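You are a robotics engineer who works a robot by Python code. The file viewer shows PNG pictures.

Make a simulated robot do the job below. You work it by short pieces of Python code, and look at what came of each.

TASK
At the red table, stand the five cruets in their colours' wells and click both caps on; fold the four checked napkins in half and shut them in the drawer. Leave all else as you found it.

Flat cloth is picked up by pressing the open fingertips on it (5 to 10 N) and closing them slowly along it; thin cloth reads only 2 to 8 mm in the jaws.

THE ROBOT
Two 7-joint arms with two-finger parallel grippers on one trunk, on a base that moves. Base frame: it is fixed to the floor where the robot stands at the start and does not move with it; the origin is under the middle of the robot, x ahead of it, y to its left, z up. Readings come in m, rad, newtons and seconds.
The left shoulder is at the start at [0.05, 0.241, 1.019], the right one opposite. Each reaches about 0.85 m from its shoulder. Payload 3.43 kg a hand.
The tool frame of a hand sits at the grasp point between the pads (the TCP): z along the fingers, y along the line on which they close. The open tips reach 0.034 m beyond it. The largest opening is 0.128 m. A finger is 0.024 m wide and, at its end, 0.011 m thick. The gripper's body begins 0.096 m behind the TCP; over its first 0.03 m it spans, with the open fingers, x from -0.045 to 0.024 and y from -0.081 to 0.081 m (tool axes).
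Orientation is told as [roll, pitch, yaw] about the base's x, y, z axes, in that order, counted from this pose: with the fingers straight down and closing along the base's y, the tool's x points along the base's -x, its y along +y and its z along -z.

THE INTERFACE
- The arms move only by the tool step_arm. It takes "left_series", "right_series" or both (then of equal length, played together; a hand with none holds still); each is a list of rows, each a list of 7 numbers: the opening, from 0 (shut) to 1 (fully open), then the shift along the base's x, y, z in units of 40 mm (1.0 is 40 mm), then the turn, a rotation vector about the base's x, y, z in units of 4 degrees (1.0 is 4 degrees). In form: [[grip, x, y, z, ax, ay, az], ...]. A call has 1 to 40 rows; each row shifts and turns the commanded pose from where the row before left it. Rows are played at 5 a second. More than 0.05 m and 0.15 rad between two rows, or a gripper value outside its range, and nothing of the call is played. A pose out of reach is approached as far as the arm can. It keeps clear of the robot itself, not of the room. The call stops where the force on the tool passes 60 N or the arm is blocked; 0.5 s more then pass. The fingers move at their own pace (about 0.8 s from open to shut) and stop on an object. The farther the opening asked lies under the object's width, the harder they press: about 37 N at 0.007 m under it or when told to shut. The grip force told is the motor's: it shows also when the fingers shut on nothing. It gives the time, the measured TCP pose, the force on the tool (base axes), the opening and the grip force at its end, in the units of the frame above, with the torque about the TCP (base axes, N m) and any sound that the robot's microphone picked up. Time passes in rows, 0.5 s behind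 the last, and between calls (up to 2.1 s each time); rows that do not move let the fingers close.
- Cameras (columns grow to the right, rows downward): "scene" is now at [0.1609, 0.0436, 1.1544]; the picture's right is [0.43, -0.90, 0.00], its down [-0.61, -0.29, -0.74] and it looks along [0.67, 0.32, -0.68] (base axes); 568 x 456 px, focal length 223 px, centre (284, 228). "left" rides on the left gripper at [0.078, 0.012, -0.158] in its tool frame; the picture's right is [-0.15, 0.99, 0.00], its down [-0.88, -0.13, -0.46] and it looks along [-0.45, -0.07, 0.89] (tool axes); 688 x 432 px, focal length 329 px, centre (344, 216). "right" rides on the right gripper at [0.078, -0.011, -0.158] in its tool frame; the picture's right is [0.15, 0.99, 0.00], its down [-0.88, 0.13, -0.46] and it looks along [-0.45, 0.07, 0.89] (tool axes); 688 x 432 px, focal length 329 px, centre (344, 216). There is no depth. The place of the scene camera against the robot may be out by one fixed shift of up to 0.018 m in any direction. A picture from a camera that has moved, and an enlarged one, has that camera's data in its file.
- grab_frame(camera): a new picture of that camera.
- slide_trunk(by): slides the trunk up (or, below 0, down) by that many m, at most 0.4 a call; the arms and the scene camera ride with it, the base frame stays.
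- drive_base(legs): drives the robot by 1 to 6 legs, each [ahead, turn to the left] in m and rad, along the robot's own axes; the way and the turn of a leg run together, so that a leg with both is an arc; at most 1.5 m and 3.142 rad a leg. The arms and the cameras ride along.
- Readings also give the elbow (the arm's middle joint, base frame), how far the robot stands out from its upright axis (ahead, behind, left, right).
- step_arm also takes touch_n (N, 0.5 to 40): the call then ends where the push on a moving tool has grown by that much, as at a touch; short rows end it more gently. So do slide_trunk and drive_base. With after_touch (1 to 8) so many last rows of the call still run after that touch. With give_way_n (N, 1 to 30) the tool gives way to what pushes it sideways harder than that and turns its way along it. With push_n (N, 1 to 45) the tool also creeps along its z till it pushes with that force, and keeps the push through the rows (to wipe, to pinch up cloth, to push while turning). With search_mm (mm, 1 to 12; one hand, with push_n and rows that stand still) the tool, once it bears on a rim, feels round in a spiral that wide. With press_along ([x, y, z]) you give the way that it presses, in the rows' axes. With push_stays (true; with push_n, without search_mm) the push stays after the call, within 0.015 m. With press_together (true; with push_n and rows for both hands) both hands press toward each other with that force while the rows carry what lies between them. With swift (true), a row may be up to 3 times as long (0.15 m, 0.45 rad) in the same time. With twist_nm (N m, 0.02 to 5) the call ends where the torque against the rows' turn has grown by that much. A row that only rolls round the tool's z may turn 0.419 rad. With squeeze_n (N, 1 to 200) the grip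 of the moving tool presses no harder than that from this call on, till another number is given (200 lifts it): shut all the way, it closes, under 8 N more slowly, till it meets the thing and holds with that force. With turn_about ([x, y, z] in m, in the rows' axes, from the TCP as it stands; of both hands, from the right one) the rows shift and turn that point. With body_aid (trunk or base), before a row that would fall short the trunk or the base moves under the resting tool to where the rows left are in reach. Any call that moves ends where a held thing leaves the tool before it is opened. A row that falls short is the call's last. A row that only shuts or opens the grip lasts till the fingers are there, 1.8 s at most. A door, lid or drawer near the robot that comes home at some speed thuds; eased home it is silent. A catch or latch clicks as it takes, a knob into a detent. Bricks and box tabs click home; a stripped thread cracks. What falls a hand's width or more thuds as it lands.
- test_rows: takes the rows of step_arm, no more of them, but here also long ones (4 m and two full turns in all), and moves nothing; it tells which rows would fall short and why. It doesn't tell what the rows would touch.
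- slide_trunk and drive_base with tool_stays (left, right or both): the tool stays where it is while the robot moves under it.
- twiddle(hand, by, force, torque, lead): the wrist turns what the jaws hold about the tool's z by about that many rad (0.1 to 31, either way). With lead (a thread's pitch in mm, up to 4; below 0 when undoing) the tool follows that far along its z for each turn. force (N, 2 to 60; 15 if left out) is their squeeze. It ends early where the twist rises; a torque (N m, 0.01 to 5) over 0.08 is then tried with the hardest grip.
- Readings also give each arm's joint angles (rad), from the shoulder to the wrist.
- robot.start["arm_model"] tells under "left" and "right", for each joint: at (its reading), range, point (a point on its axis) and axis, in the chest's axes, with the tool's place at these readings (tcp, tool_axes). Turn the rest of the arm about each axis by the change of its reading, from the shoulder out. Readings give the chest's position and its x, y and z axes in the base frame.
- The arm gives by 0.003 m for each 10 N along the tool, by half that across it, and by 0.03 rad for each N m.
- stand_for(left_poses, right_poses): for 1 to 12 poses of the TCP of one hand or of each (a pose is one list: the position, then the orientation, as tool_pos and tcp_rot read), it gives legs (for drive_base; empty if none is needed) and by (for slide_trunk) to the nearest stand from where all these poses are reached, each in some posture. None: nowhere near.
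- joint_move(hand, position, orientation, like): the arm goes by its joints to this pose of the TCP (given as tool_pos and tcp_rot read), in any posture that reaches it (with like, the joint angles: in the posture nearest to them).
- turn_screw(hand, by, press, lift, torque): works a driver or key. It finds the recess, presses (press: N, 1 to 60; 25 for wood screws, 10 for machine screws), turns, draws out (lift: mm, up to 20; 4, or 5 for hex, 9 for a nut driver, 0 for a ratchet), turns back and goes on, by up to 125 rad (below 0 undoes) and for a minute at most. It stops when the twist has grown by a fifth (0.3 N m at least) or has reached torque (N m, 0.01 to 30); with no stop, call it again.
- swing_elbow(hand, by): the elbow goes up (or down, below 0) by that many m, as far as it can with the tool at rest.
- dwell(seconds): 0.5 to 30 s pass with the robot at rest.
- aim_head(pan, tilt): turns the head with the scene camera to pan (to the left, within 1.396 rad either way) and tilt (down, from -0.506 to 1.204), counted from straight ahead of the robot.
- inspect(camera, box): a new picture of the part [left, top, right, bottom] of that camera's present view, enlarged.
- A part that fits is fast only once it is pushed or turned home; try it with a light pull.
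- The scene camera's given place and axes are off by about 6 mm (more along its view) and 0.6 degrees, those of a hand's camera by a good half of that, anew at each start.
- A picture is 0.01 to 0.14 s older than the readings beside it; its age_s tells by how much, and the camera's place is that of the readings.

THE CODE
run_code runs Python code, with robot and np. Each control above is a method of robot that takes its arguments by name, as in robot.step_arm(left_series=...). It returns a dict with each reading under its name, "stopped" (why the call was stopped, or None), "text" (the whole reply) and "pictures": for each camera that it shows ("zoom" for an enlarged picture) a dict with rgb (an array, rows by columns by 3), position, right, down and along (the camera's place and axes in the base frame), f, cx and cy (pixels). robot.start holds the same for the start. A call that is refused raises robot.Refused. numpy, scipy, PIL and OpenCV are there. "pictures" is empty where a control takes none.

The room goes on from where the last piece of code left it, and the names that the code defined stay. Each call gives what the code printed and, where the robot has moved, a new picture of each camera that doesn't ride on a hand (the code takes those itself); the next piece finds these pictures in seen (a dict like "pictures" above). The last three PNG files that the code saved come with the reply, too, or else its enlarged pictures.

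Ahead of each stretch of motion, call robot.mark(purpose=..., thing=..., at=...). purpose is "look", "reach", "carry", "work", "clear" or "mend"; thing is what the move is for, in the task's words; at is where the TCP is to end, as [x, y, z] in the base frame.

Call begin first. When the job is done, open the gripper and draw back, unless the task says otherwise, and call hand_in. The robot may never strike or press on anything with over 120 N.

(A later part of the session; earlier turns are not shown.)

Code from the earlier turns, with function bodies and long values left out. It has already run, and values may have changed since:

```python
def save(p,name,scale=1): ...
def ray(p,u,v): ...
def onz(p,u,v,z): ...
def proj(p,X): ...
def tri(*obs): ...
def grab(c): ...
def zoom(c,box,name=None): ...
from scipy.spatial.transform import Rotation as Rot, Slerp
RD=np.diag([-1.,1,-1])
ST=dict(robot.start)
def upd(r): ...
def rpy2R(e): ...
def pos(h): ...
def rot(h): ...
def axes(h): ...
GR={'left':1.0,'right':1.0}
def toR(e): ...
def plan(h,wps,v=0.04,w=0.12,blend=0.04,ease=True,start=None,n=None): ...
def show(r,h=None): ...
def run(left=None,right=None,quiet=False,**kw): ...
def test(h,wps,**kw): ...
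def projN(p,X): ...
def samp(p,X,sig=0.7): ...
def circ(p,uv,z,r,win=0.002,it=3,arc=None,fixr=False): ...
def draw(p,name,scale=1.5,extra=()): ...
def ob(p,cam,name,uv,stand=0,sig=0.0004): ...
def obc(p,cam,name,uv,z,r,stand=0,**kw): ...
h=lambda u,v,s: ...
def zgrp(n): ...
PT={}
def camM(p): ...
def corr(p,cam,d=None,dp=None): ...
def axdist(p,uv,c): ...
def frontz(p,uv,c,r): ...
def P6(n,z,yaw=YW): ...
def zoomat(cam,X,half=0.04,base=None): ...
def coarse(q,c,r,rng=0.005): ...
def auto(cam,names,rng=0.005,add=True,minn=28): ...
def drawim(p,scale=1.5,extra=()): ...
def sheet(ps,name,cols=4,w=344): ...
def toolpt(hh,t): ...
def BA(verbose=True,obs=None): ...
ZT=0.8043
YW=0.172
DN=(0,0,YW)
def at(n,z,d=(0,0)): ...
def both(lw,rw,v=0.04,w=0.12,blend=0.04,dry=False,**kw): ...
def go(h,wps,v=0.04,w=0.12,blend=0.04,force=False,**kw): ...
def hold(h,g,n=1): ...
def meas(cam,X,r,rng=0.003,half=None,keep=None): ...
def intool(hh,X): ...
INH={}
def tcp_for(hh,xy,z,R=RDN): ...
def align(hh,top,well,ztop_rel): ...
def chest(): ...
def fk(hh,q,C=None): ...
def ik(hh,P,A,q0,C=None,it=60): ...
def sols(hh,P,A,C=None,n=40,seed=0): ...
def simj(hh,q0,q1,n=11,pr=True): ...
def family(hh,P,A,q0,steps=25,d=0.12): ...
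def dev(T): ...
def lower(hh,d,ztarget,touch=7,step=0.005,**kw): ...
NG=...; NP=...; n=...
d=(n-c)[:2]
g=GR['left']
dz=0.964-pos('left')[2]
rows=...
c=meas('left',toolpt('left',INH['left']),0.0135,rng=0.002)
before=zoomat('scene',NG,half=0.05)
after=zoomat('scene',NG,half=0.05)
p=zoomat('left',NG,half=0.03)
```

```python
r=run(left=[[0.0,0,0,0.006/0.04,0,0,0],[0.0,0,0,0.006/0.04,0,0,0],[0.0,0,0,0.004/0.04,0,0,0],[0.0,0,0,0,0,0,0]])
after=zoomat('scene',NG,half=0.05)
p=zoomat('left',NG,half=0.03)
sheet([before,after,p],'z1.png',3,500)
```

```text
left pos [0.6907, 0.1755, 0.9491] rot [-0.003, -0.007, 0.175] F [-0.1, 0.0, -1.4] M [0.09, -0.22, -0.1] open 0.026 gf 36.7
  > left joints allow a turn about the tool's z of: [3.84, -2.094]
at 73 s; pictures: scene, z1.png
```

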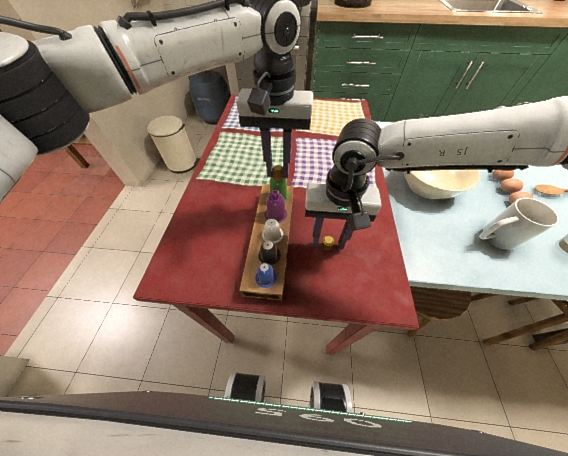

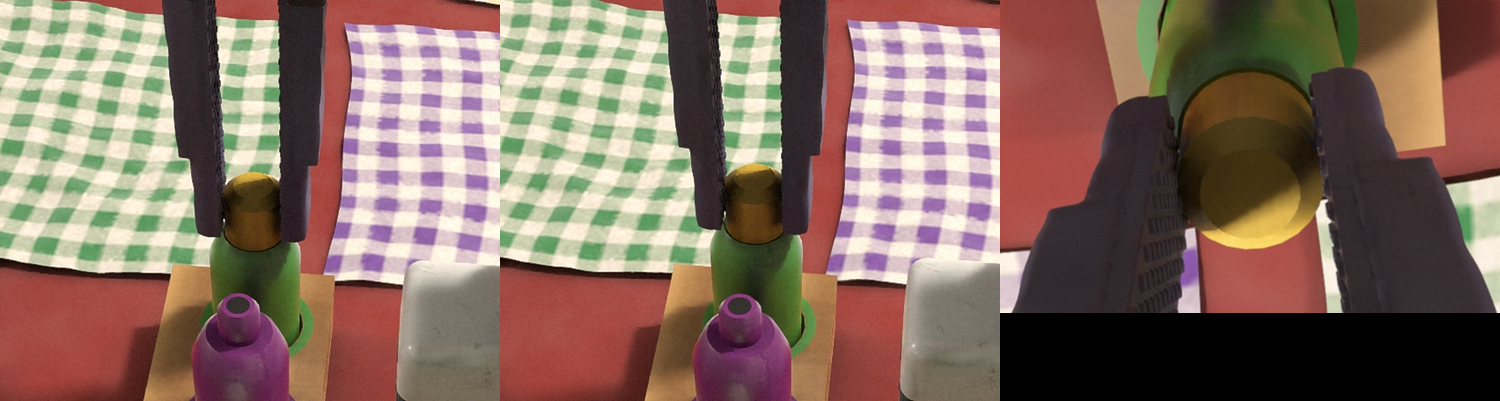

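```python
robot.mark(purpose='clear',thing='capped green cruet; right hand grips the second cap',at=[0.55,0.42,1.03])
r=run(left=[[0.0,0,0,-0.004/0.04,0,0,0],[0.0,0,0,0,0,0,0]],quiet=True)
r=run(hold('left',0.05/0.128),hold('right',0.0),squeeze_n=200)
c=meas('right',PT['cap2']-[0,0,0.004],0.0135,rng=0.002);INH['right']=intool('right',c);ZCAPR=pos('right')[2];print(INH['right'])
pl=pos('left');pr=pos('right');tr=tcp_for('right',NP,1.014)
robot.mark(purpose='carry',thing='second cap to the purple cruet',at=list(tcp_for('right',NP,0.946)))
L=plan('left',[((pl[0],pl[1],1.0),DN),((0.55,0.42,1.03),DN)],v=0.04,blend=0.03)
R=hold('right',0.0,3)+plan('right',[((pr[0],pr[1],0.99),DN),(tr,DN)],v=0.035,blend=0.06)
n=max(len(L),len(R));print(len(L),len(R));L+=hold('left',L[-1][0],n-len(L));R+=hold('right',0.0,n-len(R))
t=robot.test_rows(left_series=L,right_series=R);print(t['text'])
if 'every row' in t['text']:
    r=run(L,R);k=[]
    n=meas('right',NP,0.005,rng=0.002,keep=k);c=meas('right',toolpt('right',INH['right']),0.0135,rng=0.002,keep=k);print(intool('right',c),(n-c)[:2]*1000)
    sheet(k,'z1.png',2,600)
```

```text
left pos [0.6911, 0.1757, 0.9454] rot [-0.003, 0.004, 0.174] F [0.0, -0.3, 0.4] M [0.09, -0.07, 0.05] open 0.0499 gf 0.0
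right pos [0.5987, 0.0252, 0.8425] rot [-0.005, -0.002, 0.173] F [0.1, -0.4, 1.1] M [0.13, 0.04, -0.16] open 0.026 gf 36.4
  > left joints allow a turn about the tool's z of: [3.84, -2.094]
  > right joints allow a turn about the tool's z of: [4.887, -1.047]
meas right [0.5991 0.025  0.8234] r 0.0134 60
[-0.00036567 -0.00013819  0.01906799]
10 13
every row is in reach
left pos [0.5496, 0.4205, 1.0298] rot [0.002, -0.004, 0.169] F [0.8, 0.1, 0.3] M [0.01, -0.1, -0.01] open 0.0499 gf 0.1
right pos [0.6281, 0.1637, 1.0135] rot [0.002, -0.002, 0.171] F [-0.7, -1.3, -0.8] M [0.35, -0.24, -0.11] open 0.026 gf 36.9
  > left joints allow a turn about the tool's z of: [3.665, -2.269]
  > right joints allow a turn about the tool's z of: [4.887, -0.873]
meas right [0.6284 0.1635 0.9212] r 0.0050 63
meas right [0.6284 0.1636 0.9944] r 0.0134 56
[-0.00024501 -0.00017531  0.01906768] [ 0.03372097 -0.08943177]
at 78 s; pictures: scene, z1.png
```

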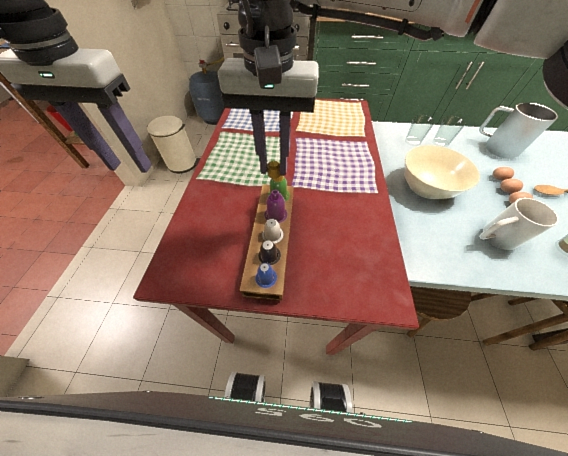

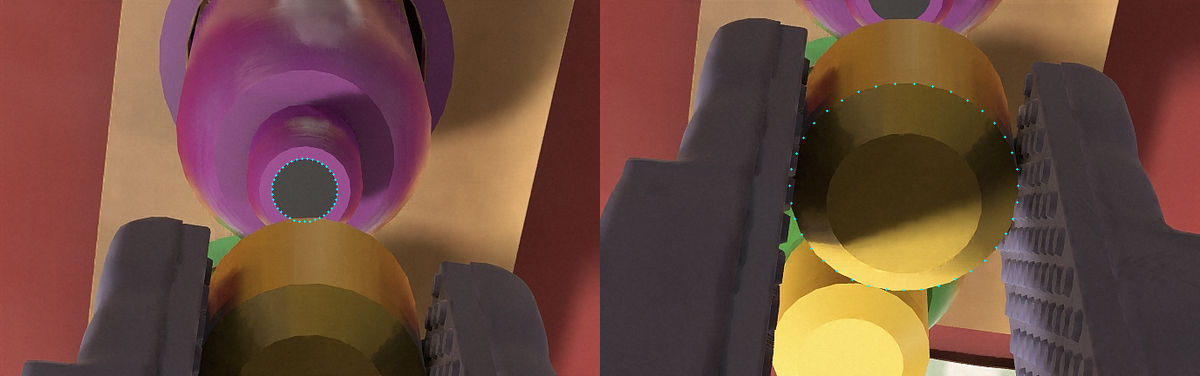

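```python
d=(n-c)[:2]
robot.mark(purpose='work',thing='cap onto the purple cruet',at=list(tcp_for('right',NP,0.946)))
g=0.0;dz=0.965-pos('right')[2]
rows=[[g,d[0]/0.04,d[1]/0.04,dz*0.4/0.04,0,0,0],[g,0,0,dz*0.4/0.04,0,0,0],[g,0,0,dz*0.2/0.04,0,0,0]]+[[g,0,0,-0.003/0.04,0,0,0] for _ in range(8)]
r=run(right=[[float(x) for x in q] for q in rows],touch_n=7)
if abs(pos('right')[2]-0.948)<0.002:
    r=run(right=hold('right',0.0,8),push_n=32)
before=zoomat('scene',NP,half=0.05)
p=zoomat('right',NP,half=0.03);sheet([before,p],'z1.png',2,600)
```

```text
right pos [0.6285, 0.1632, 0.9476] rot [0.002, -0.004, 0.171] F [-0.6, 0.0, 1.2] M [-0.07, -0.06, -0.14] open 0.026 gf 36.4
STOPPED: stopped in row 11 (right hand): the force on the tool changed by as much as was asked; the commanded pose now lies on the row's line, as far along as the tool got
  > right joints allow a turn about the tool's z of: [5.236, -0.873]
  > stopped in row 11 (right hand): the force on the tool changed by as much as was asked; the commanded pose now lies on the row's line, as far along as the tool got
right pos [0.6284, 0.1639, 0.9453] rot [0.005, -0.014, 0.169] F [-1.8, -3.3, 31.7] M [-0.11, -0.1, -0.12] open 0.026 gf 36.8
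  > right joints allow a turn about the tool's z of: [5.236, -0.873]
  > heard: snap
at 84 s; pictures: scene, z1.png
```

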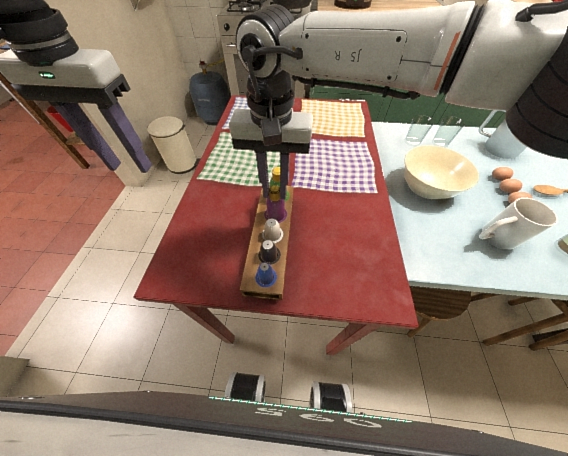

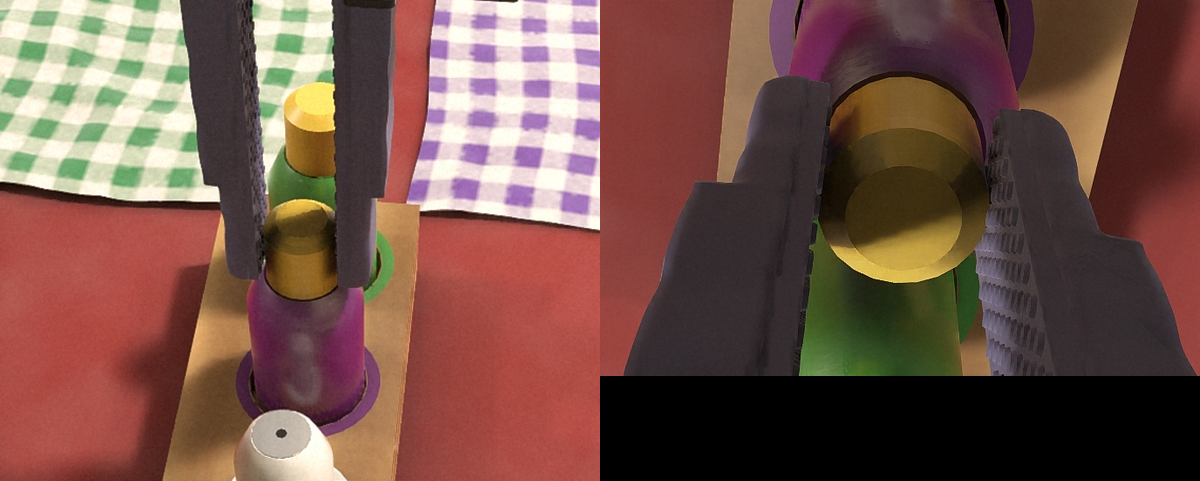

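```python
r=run(right=[[0.0,0,0,0.008/0.04,0,0,0],[0.0,0,0,0.008/0.04,0,0,0],[0.0,0,0,0.004/0.04,0,0,0],[0.0,0,0,0,0,0,0]])
after=zoomat('scene',NP,half=0.05)
p=zoomat('right',NP,half=0.03);sheet([before,after,p],'z1.png',3,500)
```

```text
right pos [0.6284, 0.1639, 0.9492] rot [0.002, -0.002, 0.173] F [-0.2, -0.4, -1.6] M [0.09, 0.03, -0.18] open 0.026 gf 36.7
  > right joints allow a turn about the tool's z of: [5.236, -0.873]
at 84 s; pictures: scene, z1.png
```

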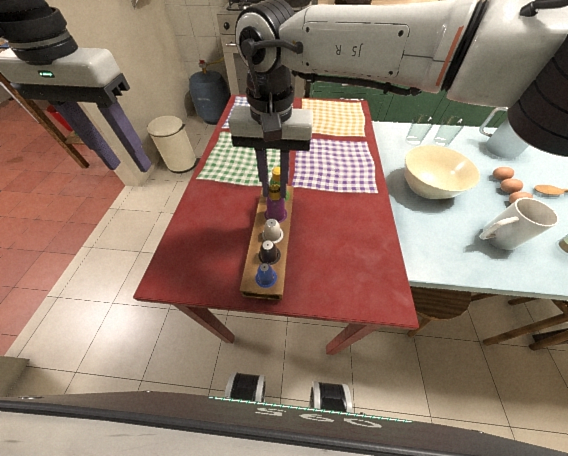

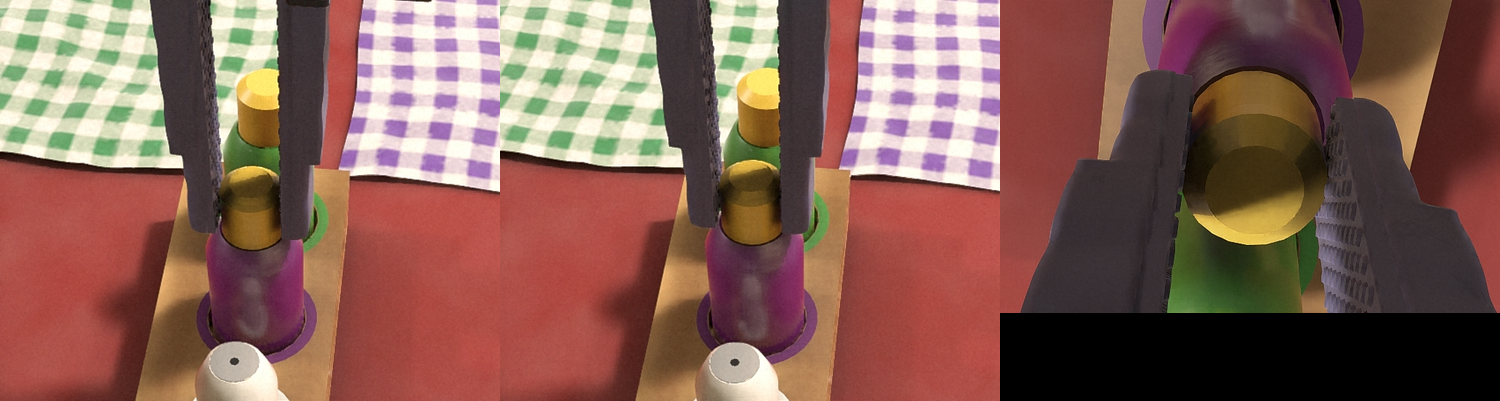

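```python
robot.mark(purpose='clear',thing='capped purple cruet',at=[0.55,-0.17,1.03])
r=run(right=[[0.0,0,0,-0.0033/0.04,0,0,0],[0.0,0,0,0,0,0,0],[0.05/0.128,0,0,0,0,0,0]],quiet=True)
pr=pos('right')
r=go('right',[((pr[0],pr[1],1.01),DN),((0.55,-0.17,1.03),DN)],v=0.04,blend=0.03)
S3=grab('scene');save(S3,'scene.png',2)
Zr=zoom('scene',(200,165,350,305));save(Zr,'z1.png',1.6)
Zn=zoom('scene',(190,85,390,205));save(Zn,'z2.png',2)
print(ST['stands out'],ST['left_joint angles'],ST['right_joint angles'])
```

```text
right pos [0.5494, -0.1711, 1.0302] rot [0.004, 0.002, 0.173] F [-1.0, 0.6, -0.4] M [-0.04, 0.01, -0.23] open 0.0499 gf 0.1
  > right joints allow a turn about the tool's z of: [5.236, -0.873]
[0.51, 0.28, 0.56, 0.56] [1.782, 1.025, -1.485, 1.672, 1.707, -1.82, 0.663] [2.039, 1.065, -1.696, 2.124, -1.227, 1.691, -2.073]
at 88 s; pictures: scene, scene.png, z1.png, z2.png
```

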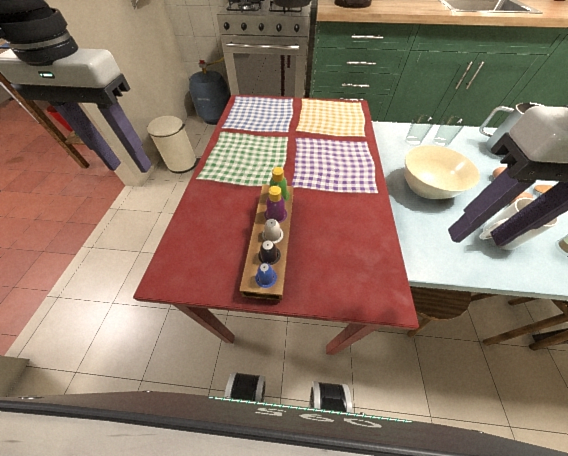

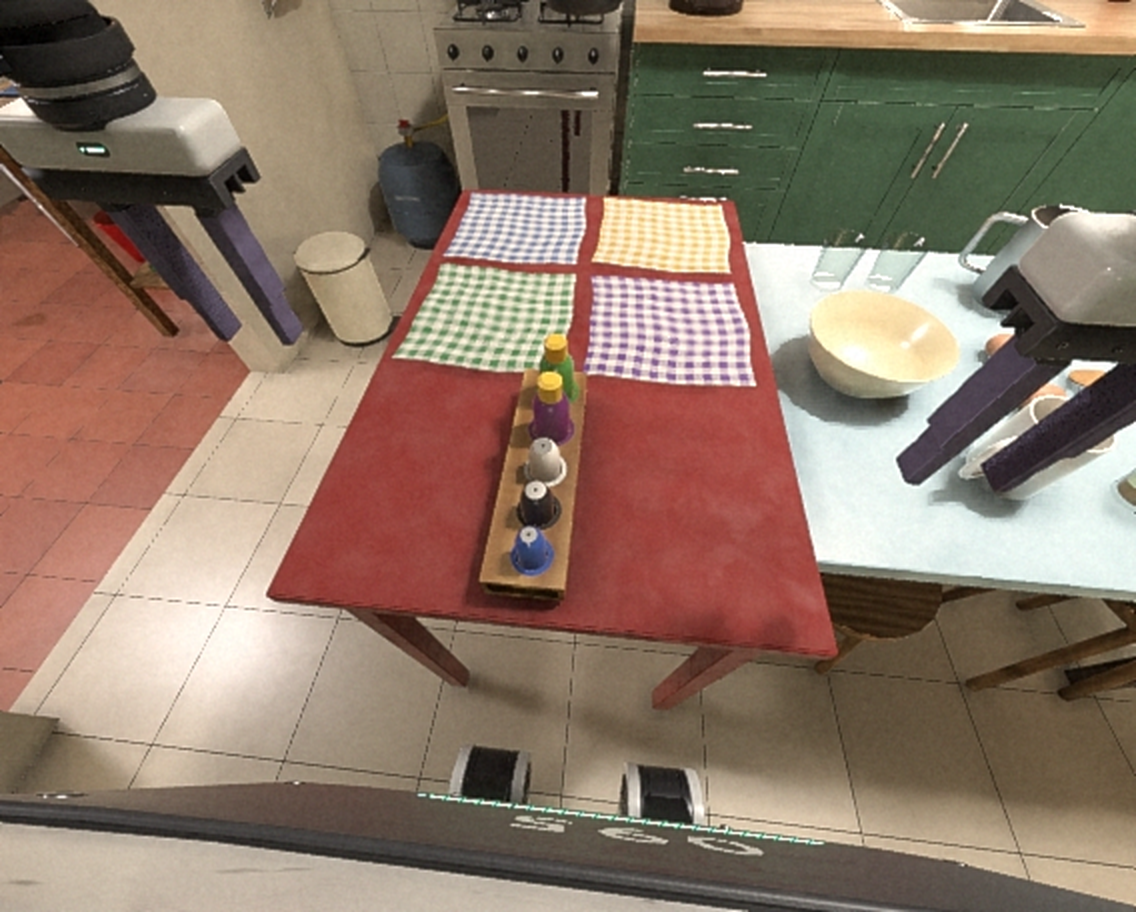

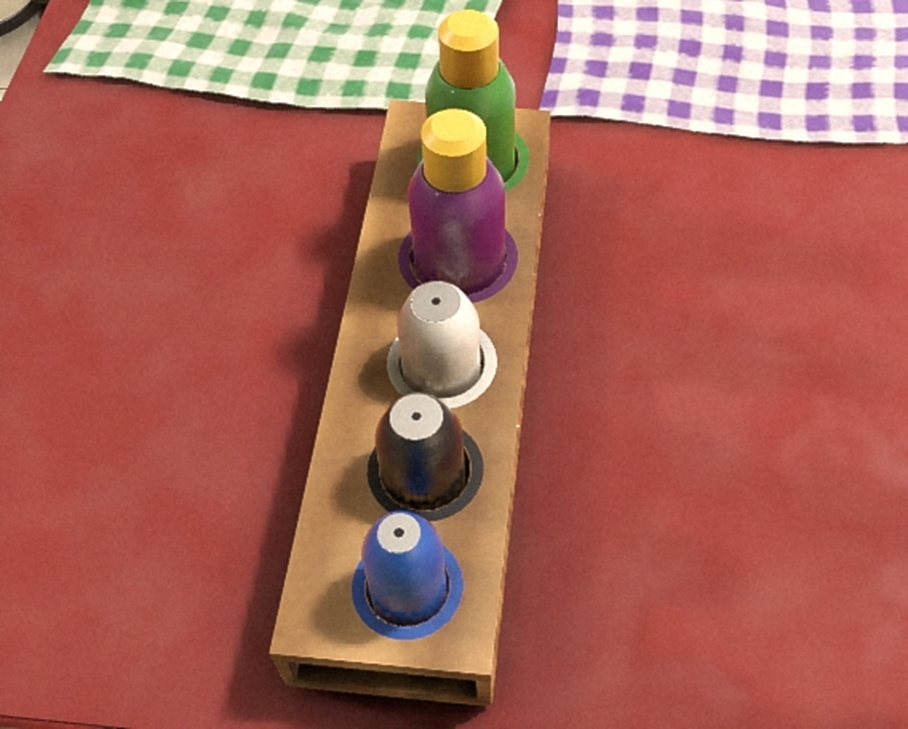

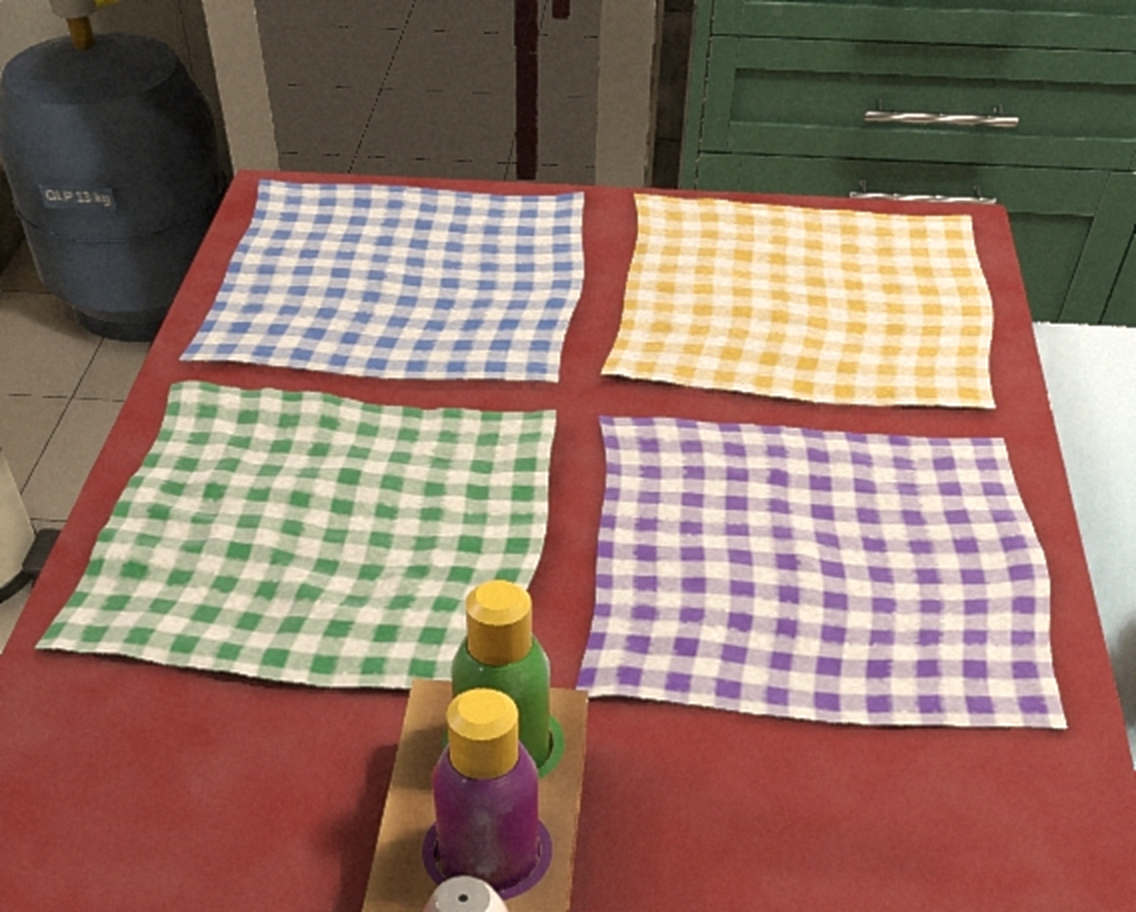

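```python
QN=corr(Zn,'scene');Q3=corr(S3,'scene')
cs={k:onz(Q3,*h(*uv,2),ZT) for k,uv in dict(nl=(269,594),nr=(837,650)).items()}
cs['fl']=onz(QN,*h(238,170,2),ZT);cs['fr']=onz(QN,*h(1005,206,2),ZT);print({k:v.round(3) for k,v in cs.items()})
print('yaw',np.arctan2(*(cs['fl']-cs['nl'])[[1,0]]),np.arctan2(*(cs['fr']-cs['nr'])[[1,0]]))
EA=np.array([np.sin(YW),-np.cos(YW),0]);EL=np.array([np.cos(YW),np.sin(YW),0]);O=np.r_[cs['nl'][:2],0]
def T(X): d=np.array(X,float)-O;return np.array([d@EA,d@EL,d[2]])
def B(a,l,z): return O+a*EA+l*EL+np.array([0,0,z])
for k,v in cs.items(): print(k,T(v).round(3))
for k,uv in dict(g1=(36,648),g2=(172,383),g3=(556,410),b1=(180,360),b2=(259,180),b3=(584,193),b4=(559,381),y1=(601,374),y2=(635,194),y3=(972,216),y4=(996,408),p0=(578,692),p1=(600,416),p2=(1004,439),p3=(1067,728)).items(): print(k,T(onz(QN,*h(*uv,2),ZT+0.003)).round(3))
robot.mark(purpose='look',thing='the way to the drawer side of the red table',at=list(pos('left')))
r=upd(robot.aim_head(pan=1.3,tilt=0.65))
S4=grab('scene');save(S4,'scene.png',2)
```

```text
{'nl': array([0.364, 0.4  , 0.804]), 'nr': array([ 0.465, -0.177,  0.804]), 'fl': array([1.259, 0.558, 0.804]), 'fr': array([ 1.356, -0.024,  0.804])}
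yaw 0.1752605095178233 0.16968309429158238
nl [0.    0.    0.804]
nr [0.586 0.001 0.804]
fl [-0.003  0.909  0.804]
fr [0.588 0.905 0.804]
g1 [0.016 0.363 0.807]
g2 [0.024 0.613 0.807]
g3 [0.274 0.606 0.807]
b1 [0.022 0.639 0.807]
b2 [0.019 0.888 0.807]
b3 [0.27  0.89  0.807]
b4 [0.273 0.638 0.807]
y1 [0.3   0.649 0.807]
y2 [0.309 0.892 0.807]
y3 [0.56  0.881 0.807]
y4 [0.551 0.634 0.807]
p0 [0.307 0.357 0.807]
p1 [0.302 0.602 0.807]
p2 [0.552 0.601 0.807]
p3 [0.556 0.355 0.807]
at 90 s; pictures: scene, scene.png
```

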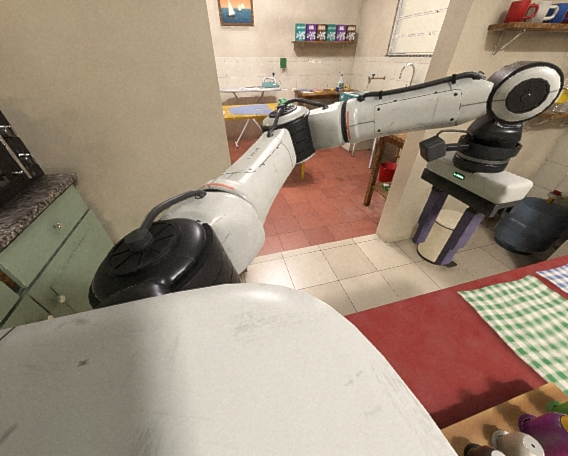

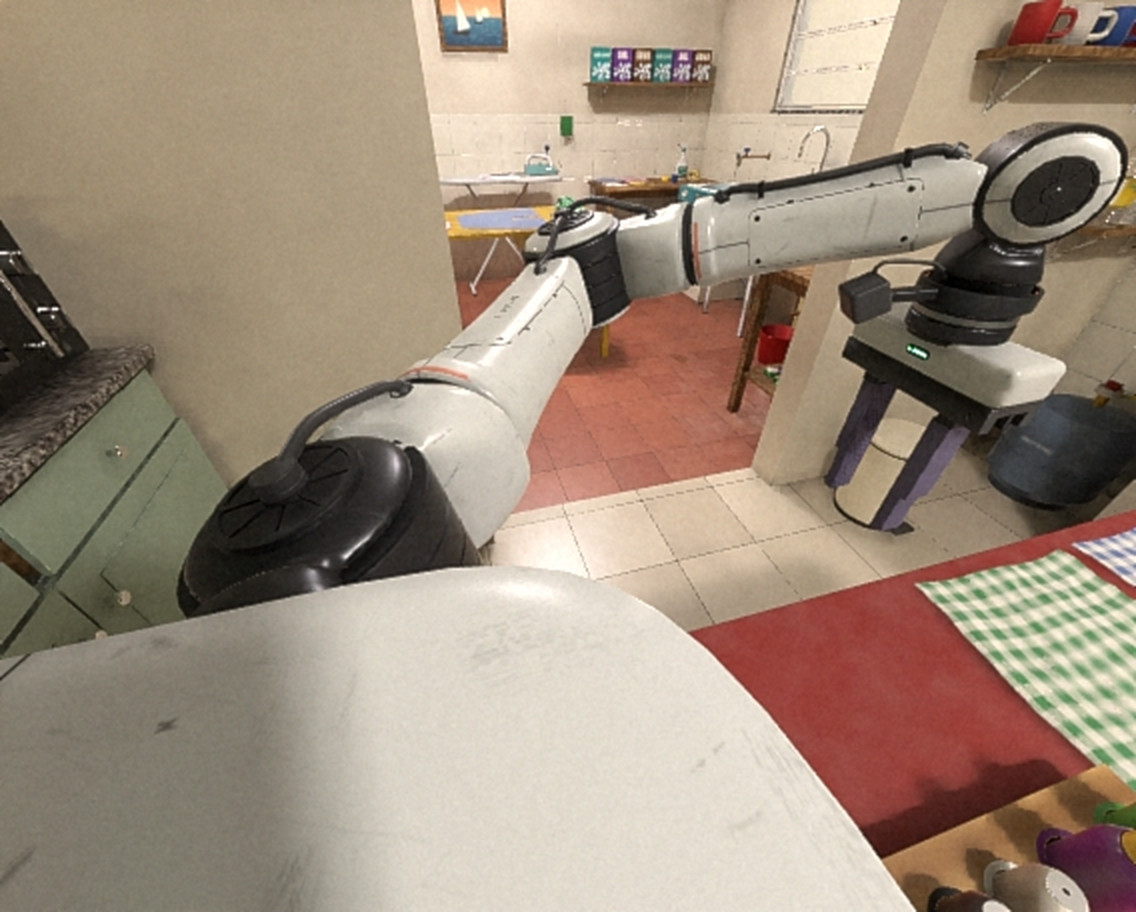

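```python
Q4=corr(S4,'scene')
def ona(p,u,v,a):
    o,d=ray(p,u,v);s=(a-T(o)[0])/(d@EA);return T(o+s*d)
print('wall end L',T([0.0735,1.2945,0]),'R',T([1.273,1.519,0]),T(onz(Q4,*h(772,485,2),0)),'bin',T([1.486,1.354,0]),T(onz(Q4,*h(900,535,2),0)),T(onz(Q4,*h(840,505,2),0)))
cc=ona(Q4,*h(152,348,2),-0.925);print('counter corner',cc,T(onz(Q4,*h(0,495,2),cc[2])))
print('wall edge',ona(Q4,*h(430,120,2),-0.925))
print('legs',T([0.409,0.357,0]),T([0.4018,0.394,0]),T([0.4938,-0.111,0]),T([0.4996,-0.148,0]))
print('base',T(list(ST['robot x, y, heading'][:2])+[0]))
c,M=chest()
for hh in('left','right'):
    pts=fk(hh,ST[hh+'_joint angles'])[2];print(hh,(M.T@(pts[3]-c)).round(2),(M.T@(pos(hh)-c)).round(2))
```

```text
wall end L [-0.93100761 -0.13294258  0.        ] R [-0.94689675  1.08728201  0.        ] [-0.93787043  1.07069757  0.        ] bin [-0.74787579  1.2688988   0.        ] [-0.55025873  1.36614051  0.        ] [-0.75183985  1.2650879   0.        ]
counter corner [-0.925      -0.83838175  0.88409912] [-0.41186568 -0.82524288  0.88409912]
wall edge [-0.925      -0.14827245  1.2917519 ]
legs [0.05008093 0.03715083 0.        ] [0.01239458 0.03638973 0.        ] [0.52568912 0.04059987 0.        ] [0.56313585 0.03998162 0.        ]
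base [ 0.34492012 -0.27491657  0.        ]
left [0.22 0.5  0.04] [ 0.46  0.33 -0.12]
right [ 0.2  -0.5   0.07] [ 0.36 -0.25 -0.12]
at 90 s; pictures: none, as the robot has not moved
```

```python
HD=ST['robot x, y, heading'][2]
def Rb(yaw=0,pitch=0,roll=0,hd=None):
    hd=ST['robot x, y, heading'][2] if hd is None else hd
    return Rot.from_euler('z',hd)*Rot.from_euler('y',-pitch)*Rot.from_euler('x',roll)*Rot.from_euler('z',yaw)
def Cb(x,y,z):
    c,M=chest();p=c+M@np.array([x,y,0]);p[2]=z;return p
c,M=chest()
for P_,pt in [((0.48,0.13,1.04),0),((0.52,0.13,1.04),0.5),((0.48,0.13,1.03),0.6),((0.45,0.12,1.03),0.7),((0.50,0.15,1.03),0.8)]:
    A=Rb(0,pt).as_matrix()@RD
    F=family('left',Cb(*P_),A,ST['left_joint angles'],d=0.3)
    E=sorted([tuple((M.T@(fk('left',q)[2][3]-c)).round(2)) for q in F],key=lambda e:e[2])
    print(P_,pt,(M.T@A[:,2]).round(2),[tuple(float(x) for x in e) for e in E[::2]])
```

```text
(0.48, 0.13, 1.04) 0 [ 0.  0. -1.] [(0.33, 0.37, 0.03), (0.31, 0.38, 0.1), (0.29, 0.36, 0.16), (0.26, 0.32, 0.22)]
(0.52, 0.13, 1.04) 0.5 [ 0.48  0.   -0.88] [(0.32, 0.38, -0.05), (0.31, 0.41, 0.02), (0.29, 0.41, 0.1), (0.27, 0.39, 0.17), (0.23, 0.34, 0.23)]
(0.48, 0.13, 1.03) 0.6 [ 0.56  0.   -0.83] [(0.31, 0.4, -0.06), (0.3, 0.42, 0.02), (0.28, 0.42, 0.1), (0.25, 0.4, 0.17), (0.22, 0.34, 0.24)]
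(0.45, 0.12, 1.03) 0.7 [ 0.64  0.   -0.76] [(0.31, 0.39, -0.06), (0.31, 0.42, 0.02), (0.29, 0.42, 0.1), (0.25, 0.39, 0.18), (0.21, 0.34, 0.25)]
(0.5, 0.15, 1.03) 0.8 [ 0.72  0.   -0.7 ] [(0.29, 0.4, -0.11), (0.29, 0.44, -0.04), (0.28, 0.45, 0.04), (0.26, 0.43, 0.12), (0.24, 0.4, 0.19)]
at 90 s; pictures: none, as the robot has not moved
```

```python
robot.mark(purpose='reach',thing='drawer side of the red table',at=list(B(-0.05,0.455,1.03)))
r=go('left',[(Cb(0.50,0.12,1.05),Rb())])
print(ST['stands out'])
r=upd(robot.aim_head(pan=0.0,tilt=0.85))
r=upd(robot.drive_base(legs=[[-0.10,0.35],[0,1.216]]));show(r)
def baseT():
    x,y,hd=ST['robot x, y, heading'];t=T([x,y,0]);return np.array([t[0],t[1],(hd-(YW-np.pi/2)+np.pi)%(2*np.pi)-np.pi])
print(baseT(),ST['stands out'])
save(grab('scene'),'scene.png',1.6)
```

```text
left pos [0.6213, 0.2183, 1.0501] rot [-0.002, 0.002, 0.178] F [0.9, 0.7, 0.9] M [-0.15, 0.26, -0.07] open 0.0499 gf 0.1
  > left joints allow a turn about the tool's z of: [4.014, -1.92]
[0.55, 0.28, 0.42, 0.56]
left pos [-0.1405, 0.4534, 1.0497] rot [-0.004, 0.002, 1.728] F [-0.2, -0.3, -0.3] M [0.07, 0.05, -0.09] open 0.0499 gf 0.0
right pos [0.2475, 0.3734, 1.0294] rot [0.002, 0.004, 1.723] F [0.0, -0.7, -0.9] M [-0.04, 0.12, -0.23] open 0.0499 gf 0.0
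[ 0.36611325 -0.37786287  3.12479633] [0.55, 0.28, 0.42, 0.56]
at 98 s; pictures: scene, scene.png
```

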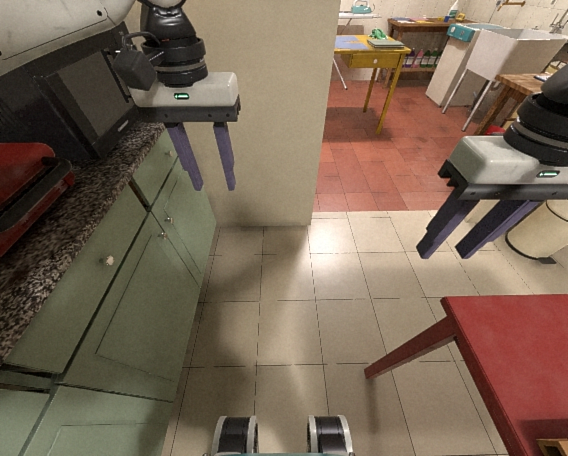

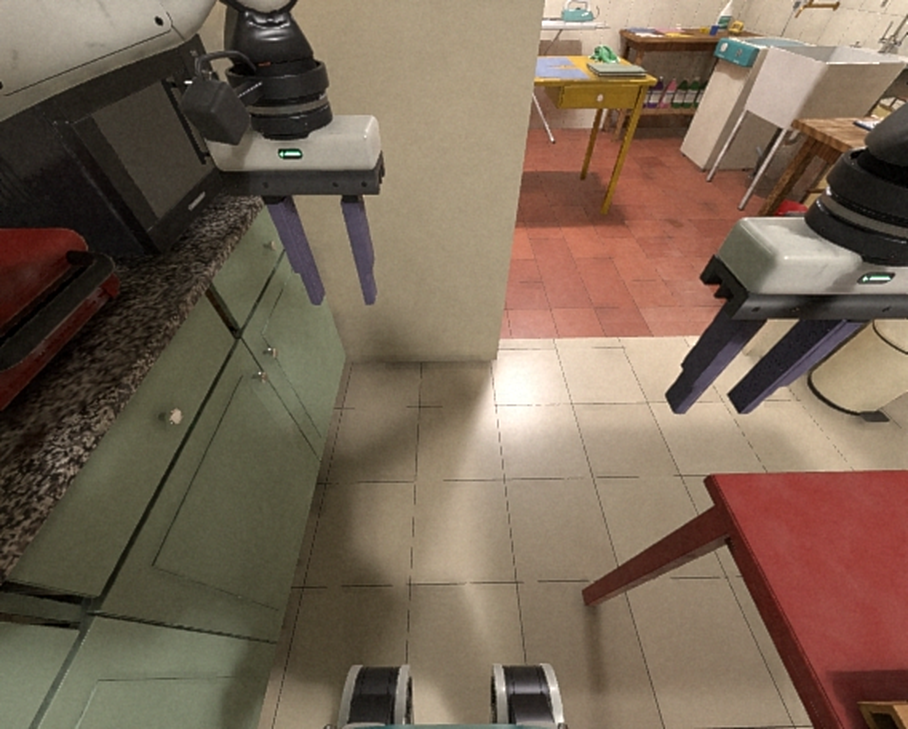

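```python
def simlegs(legs,s=None):
    s=np.array(baseT() if s is None else s,float);tr=[s.copy()]
    for d,t in legs:
        for k in range(20):
            s[2]+=t/40;s[0]+=d/20*np.cos(s[2]);s[1]+=d/20*np.sin(s[2]);s[2]+=t/40;tr.append(s.copy())
    return np.array(tr)
legs=[[0.335,0],[0.53,-1.305],[0.67,0],[0,-1.82]]
tr=simlegs(legs);print(tr[::20].round(3))
def bodypt(tr,x,y): return np.stack([tr[:,0]+x*np.cos(tr[:,2])-y*np.sin(tr[:,2]),tr[:,1]+x*np.sin(tr[:,2])+y*np.cos(tr[:,2])],1)
def wall(P): 
    dl=np.hypot(np.maximum(P[:,0]+0.93,0),np.maximum(P[:,1]+0.135,0));dr=np.hypot(np.maximum(P[:,0]+0.94,0),np.maximum(1.07-P[:,1],0));return np.minimum(dl,dr).min()
for nm,x,y in(('lelbow',0.31,0.36),('lhand',0.52,0.16),('relbow',0.2,-0.5)): print(nm,round(wall(bodypt(tr,x,y)),3))
print('leg',np.hypot(tr[:,0]-0.03,tr[:,1]-0.037).min())
r=upd(robot.drive_base(legs=legs));show(r);print(baseT())
S5=grab('scene');save(S5,'scene.png',2)
```

```text
[[ 0.366 -0.378  3.125]
 [ 0.031 -0.372  3.125]
 [-0.356 -0.066  1.82 ]
 [-0.521  0.583  1.82 ]
 [-0.521  0.583 -0.   ]]
lelbow 0.157
lhand 0.138
relbow 0.647
leg 0.39925829315266853
left pos [1.0488, 0.5241, 1.0494] rot [-0.003, 0.002, -1.41] F [-1.1, 0.7, -0.5] M [-0.27, -0.25, -0.04] open 0.0499 gf 0.1
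right pos [0.6604, 0.6017, 1.0291] rot [0.002, 0.003, -1.414] F [-0.2, 0.3, 0.1] M [0.06, 0.0, -0.3] open 0.0499 gf 0.2
  > cut short: leg 2
[-0.50587623  0.58722126 -0.01320367]
at 111 s; pictures: scene, scene.png
```

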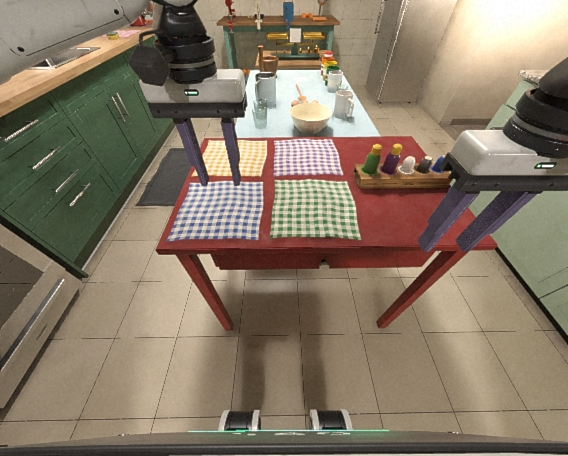

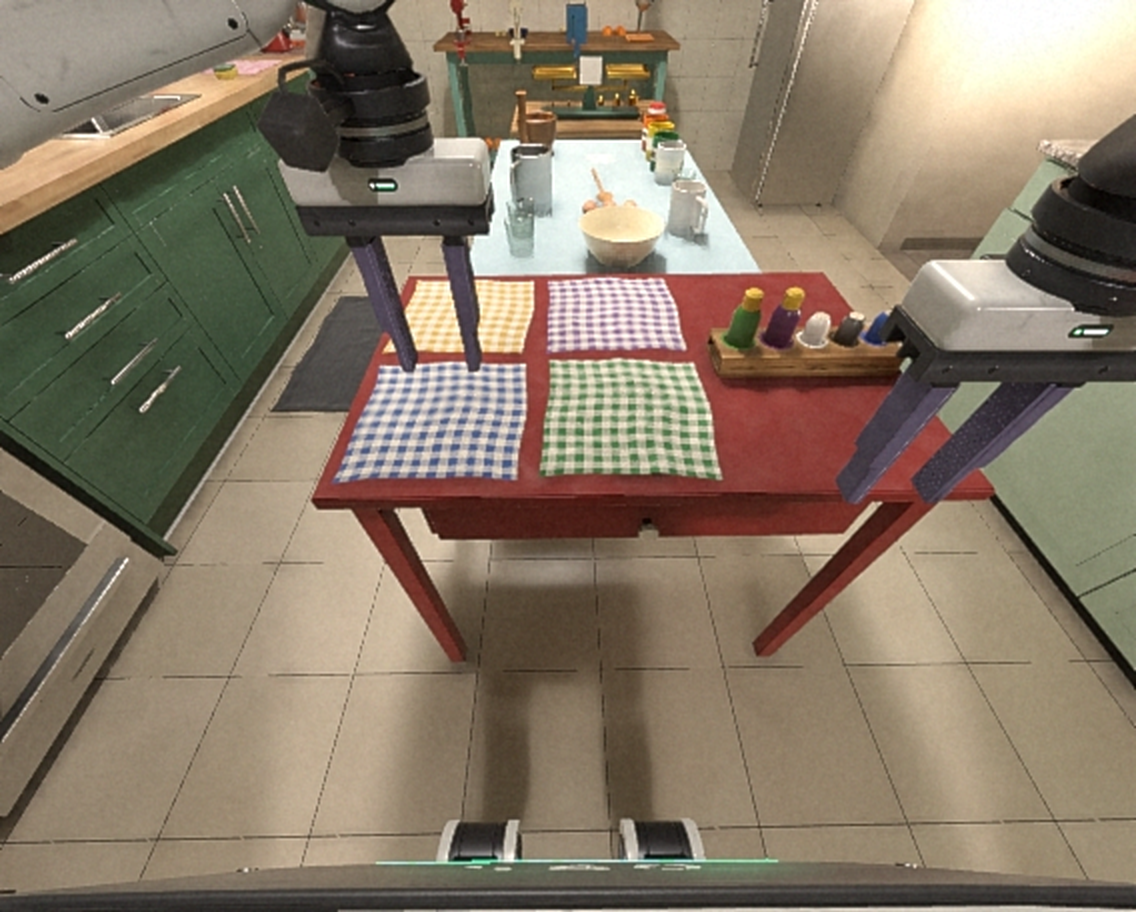

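```python
print(r['text']);print(r['stopped'],[k for k in r.keys() if not k.startswith(('left','right'))])
Zd=zoom('scene',(190,225,450,290));save(Zd,'z1.png',2)
Zk=zoom('scene',(295,240,355,285));save(Zk,'z2.png',1.5)
L5=grab('left');R5=grab('right');sheet([L5,R5],'z3.png',2,688)
```

```text
time: 111.5
left_tool_pos: [1.0488, 0.5241, 1.0494]
left_tcp_rot: [-0.003, 0.002, -1.41]
left_contact_force: [-1.1, 0.7, -0.5]
left_moment: [-0.27, -0.25, -0.04]
left_opening: 0.0499
left_grasp_force: 0.1
left_joint angles: [1.798, 0.452, -1.47, 1.438, 1.754, -1.791, 1.018]
left_elbow: [1.257, 0.73, 1.216]
right_tool_pos: [0.6604, 0.6017, 1.0291]
right_tcp_rot: [0.002, 0.003, -1.414]
right_contact_force: [-0.2, 0.3, 0.1]
right_moment: [0.06, 0.0, -0.3]
right_opening: 0.0499
right_grasp_force: 0.2
right_joint angles: [2.032, 1.061, -1.693, 2.121, -1.23, 1.693, -2.072]
right_elbow: [0.387, 0.719, 1.222]
trunk travel left (down, up): [-0.321, 0.081]
robot x, y, heading: [0.8558, 0.9989, -1.412]
stands out: [0.55, 0.28, 0.42, 0.56]
chest position: [0.8504, 0.9986, 1.1493]
chest axes: [[0.1591, -0.9873, 0.0], [0.9873, 0.1591, -0.0001], [0.0001, 0.0, 1.0]]
head pan, tilt: [0.0, 0.852]
cut short: leg 2
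None ['stopped', 'text', 'time', 'trunk travel left (down, up)', 'robot x, y, heading', 'stands out', 'chest position', 'chest axes', 'head pan, tilt', 'cut short', 'pictures']
at 111 s; pictures: z1.png, z2.png, z3.png
```

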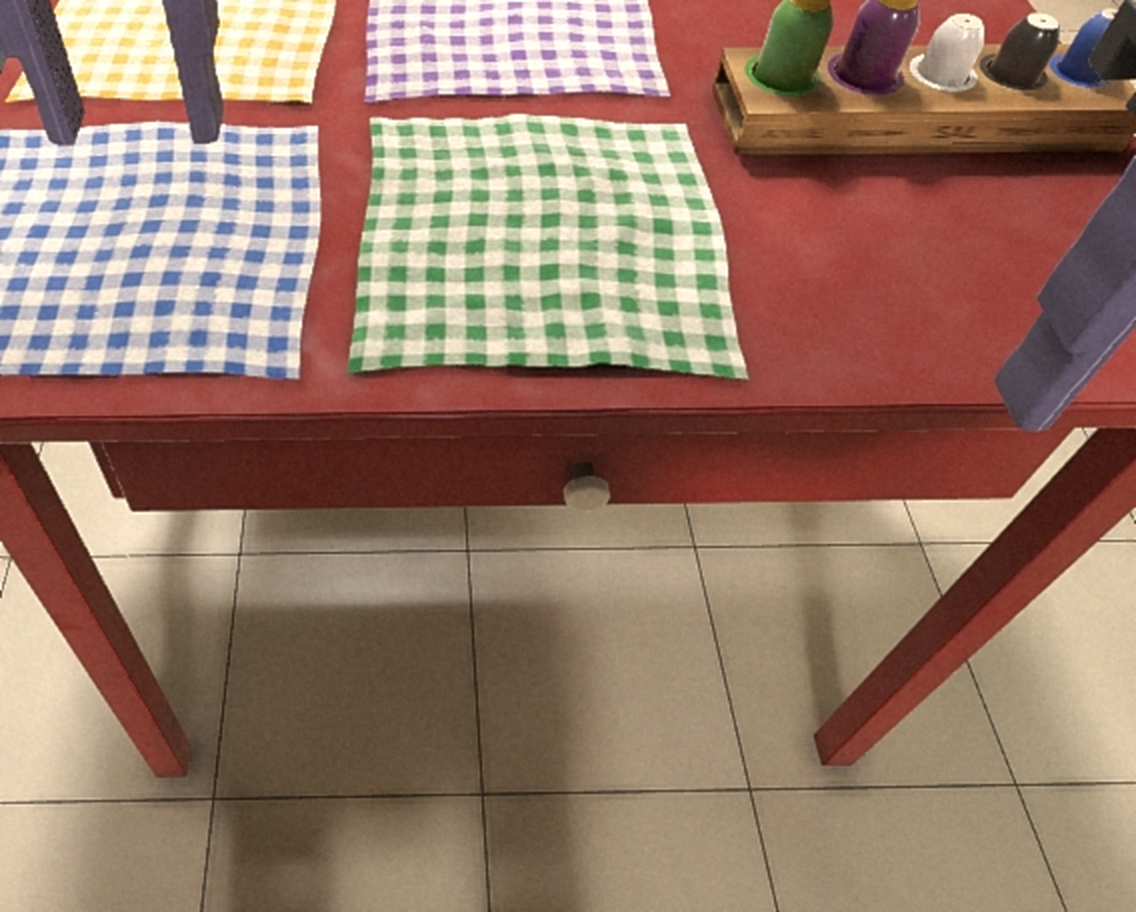

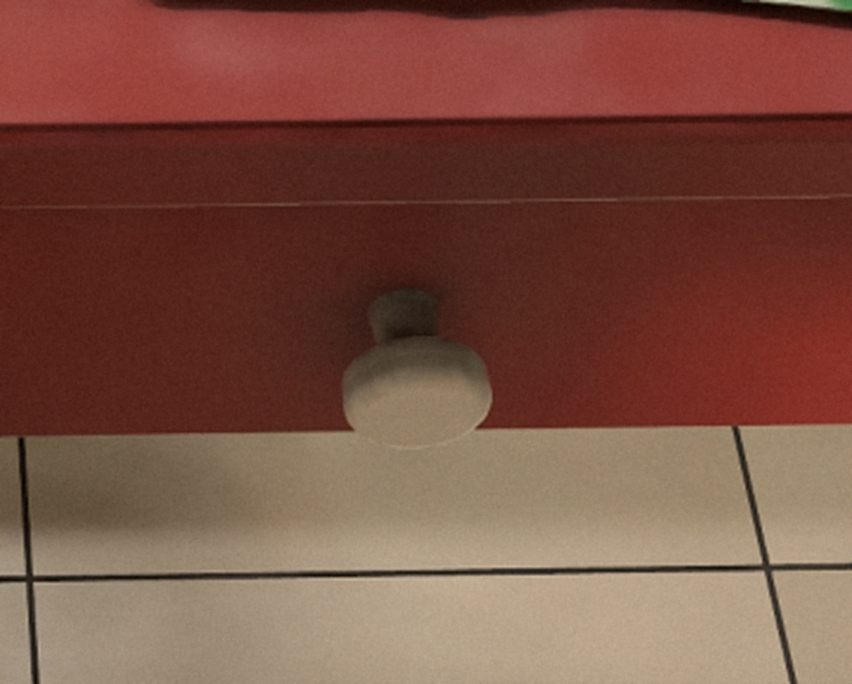

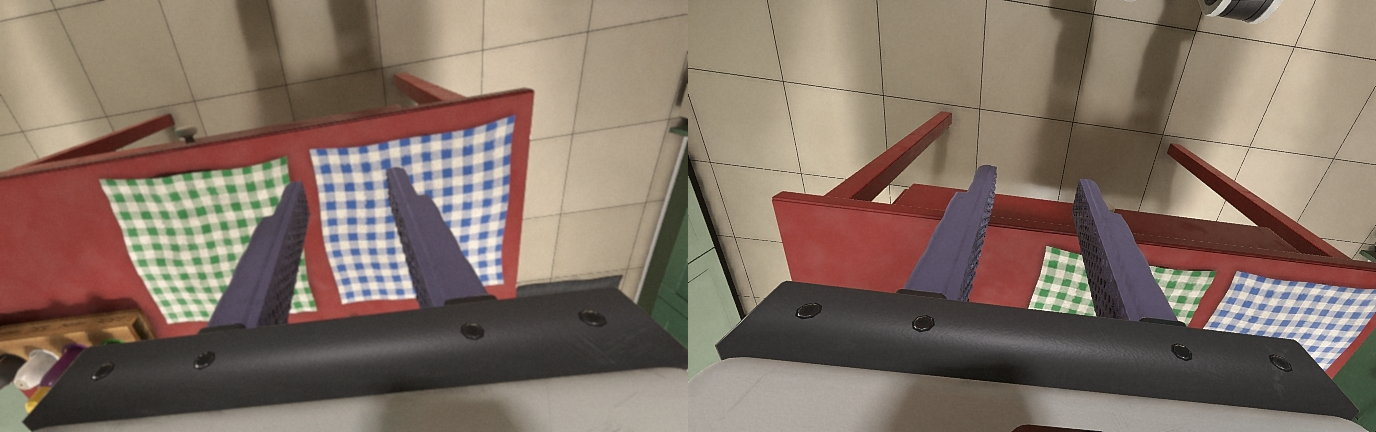

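```python
Q5=corr(S5,'scene');QD=corr(Zd,'scene');QK=corr(Zk,'scene');QL=corr(L5,'left');QR=corr(R5,'right')
print('corners',T(onz(Q5,*h(312,497,2),ZT)).round(4),T(onz(Q5,*h(995,490,2),ZT)).round(4),T(onz(QL,533,91,ZT)).round(4),T(onz(QR,772-688,197,ZT)).round(4))
print('g',T(onz(QD,*h(748,378,2),ZT+.003)).round(4),T(onz(QL,99,179,ZT+.003)).round(4),T(onz(QR,1046-688,246,ZT+.003)).round(4))
print('b',T(onz(QD,*h(299,378,2),ZT+.003)).round(4),T(onz(QL,309,149,ZT+.003)).round(4),T(onz(QR,1237-688,271,ZT+.003)).round(4))
X,e=tri((QD,*h(1011,497,2)),(QR,913-688,184));print('drawer bottom right',T(X).round(4),e)
X,e=tri((QD,*h(131,511,2)),(QR,1269-688,228));print('drawer bottom left',T(X).round(4),e)
Zk2=zoom('left',(150,105,225,160));save(Zk2,'z1.png')
Zk3=zoom('right',(400,180,460,230));save(Zk3,'z2.png')
```

```text
corners [0.006  0.9161 0.8043] [-0.001   0.0117  0.8043] [-0.0082  0.9132  0.8043] [-0.0157  0.0074  0.8043]
g [0.022  0.3698 0.8073] [0.0097 0.3687 0.8073] [0.0093 0.365  0.8073]
b [0.0277 0.6471 0.8073] [0.0154 0.6454 0.8073] [0.015  0.6422 0.8073]
drawer bottom right [0.0106 0.1423 0.6664] [0.0064, 0.0064]
drawer bottom left [0.0057 0.7746 0.678 ] [0.0053, 0.0053]
at 111 s; pictures: z1.png, z2.png
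```

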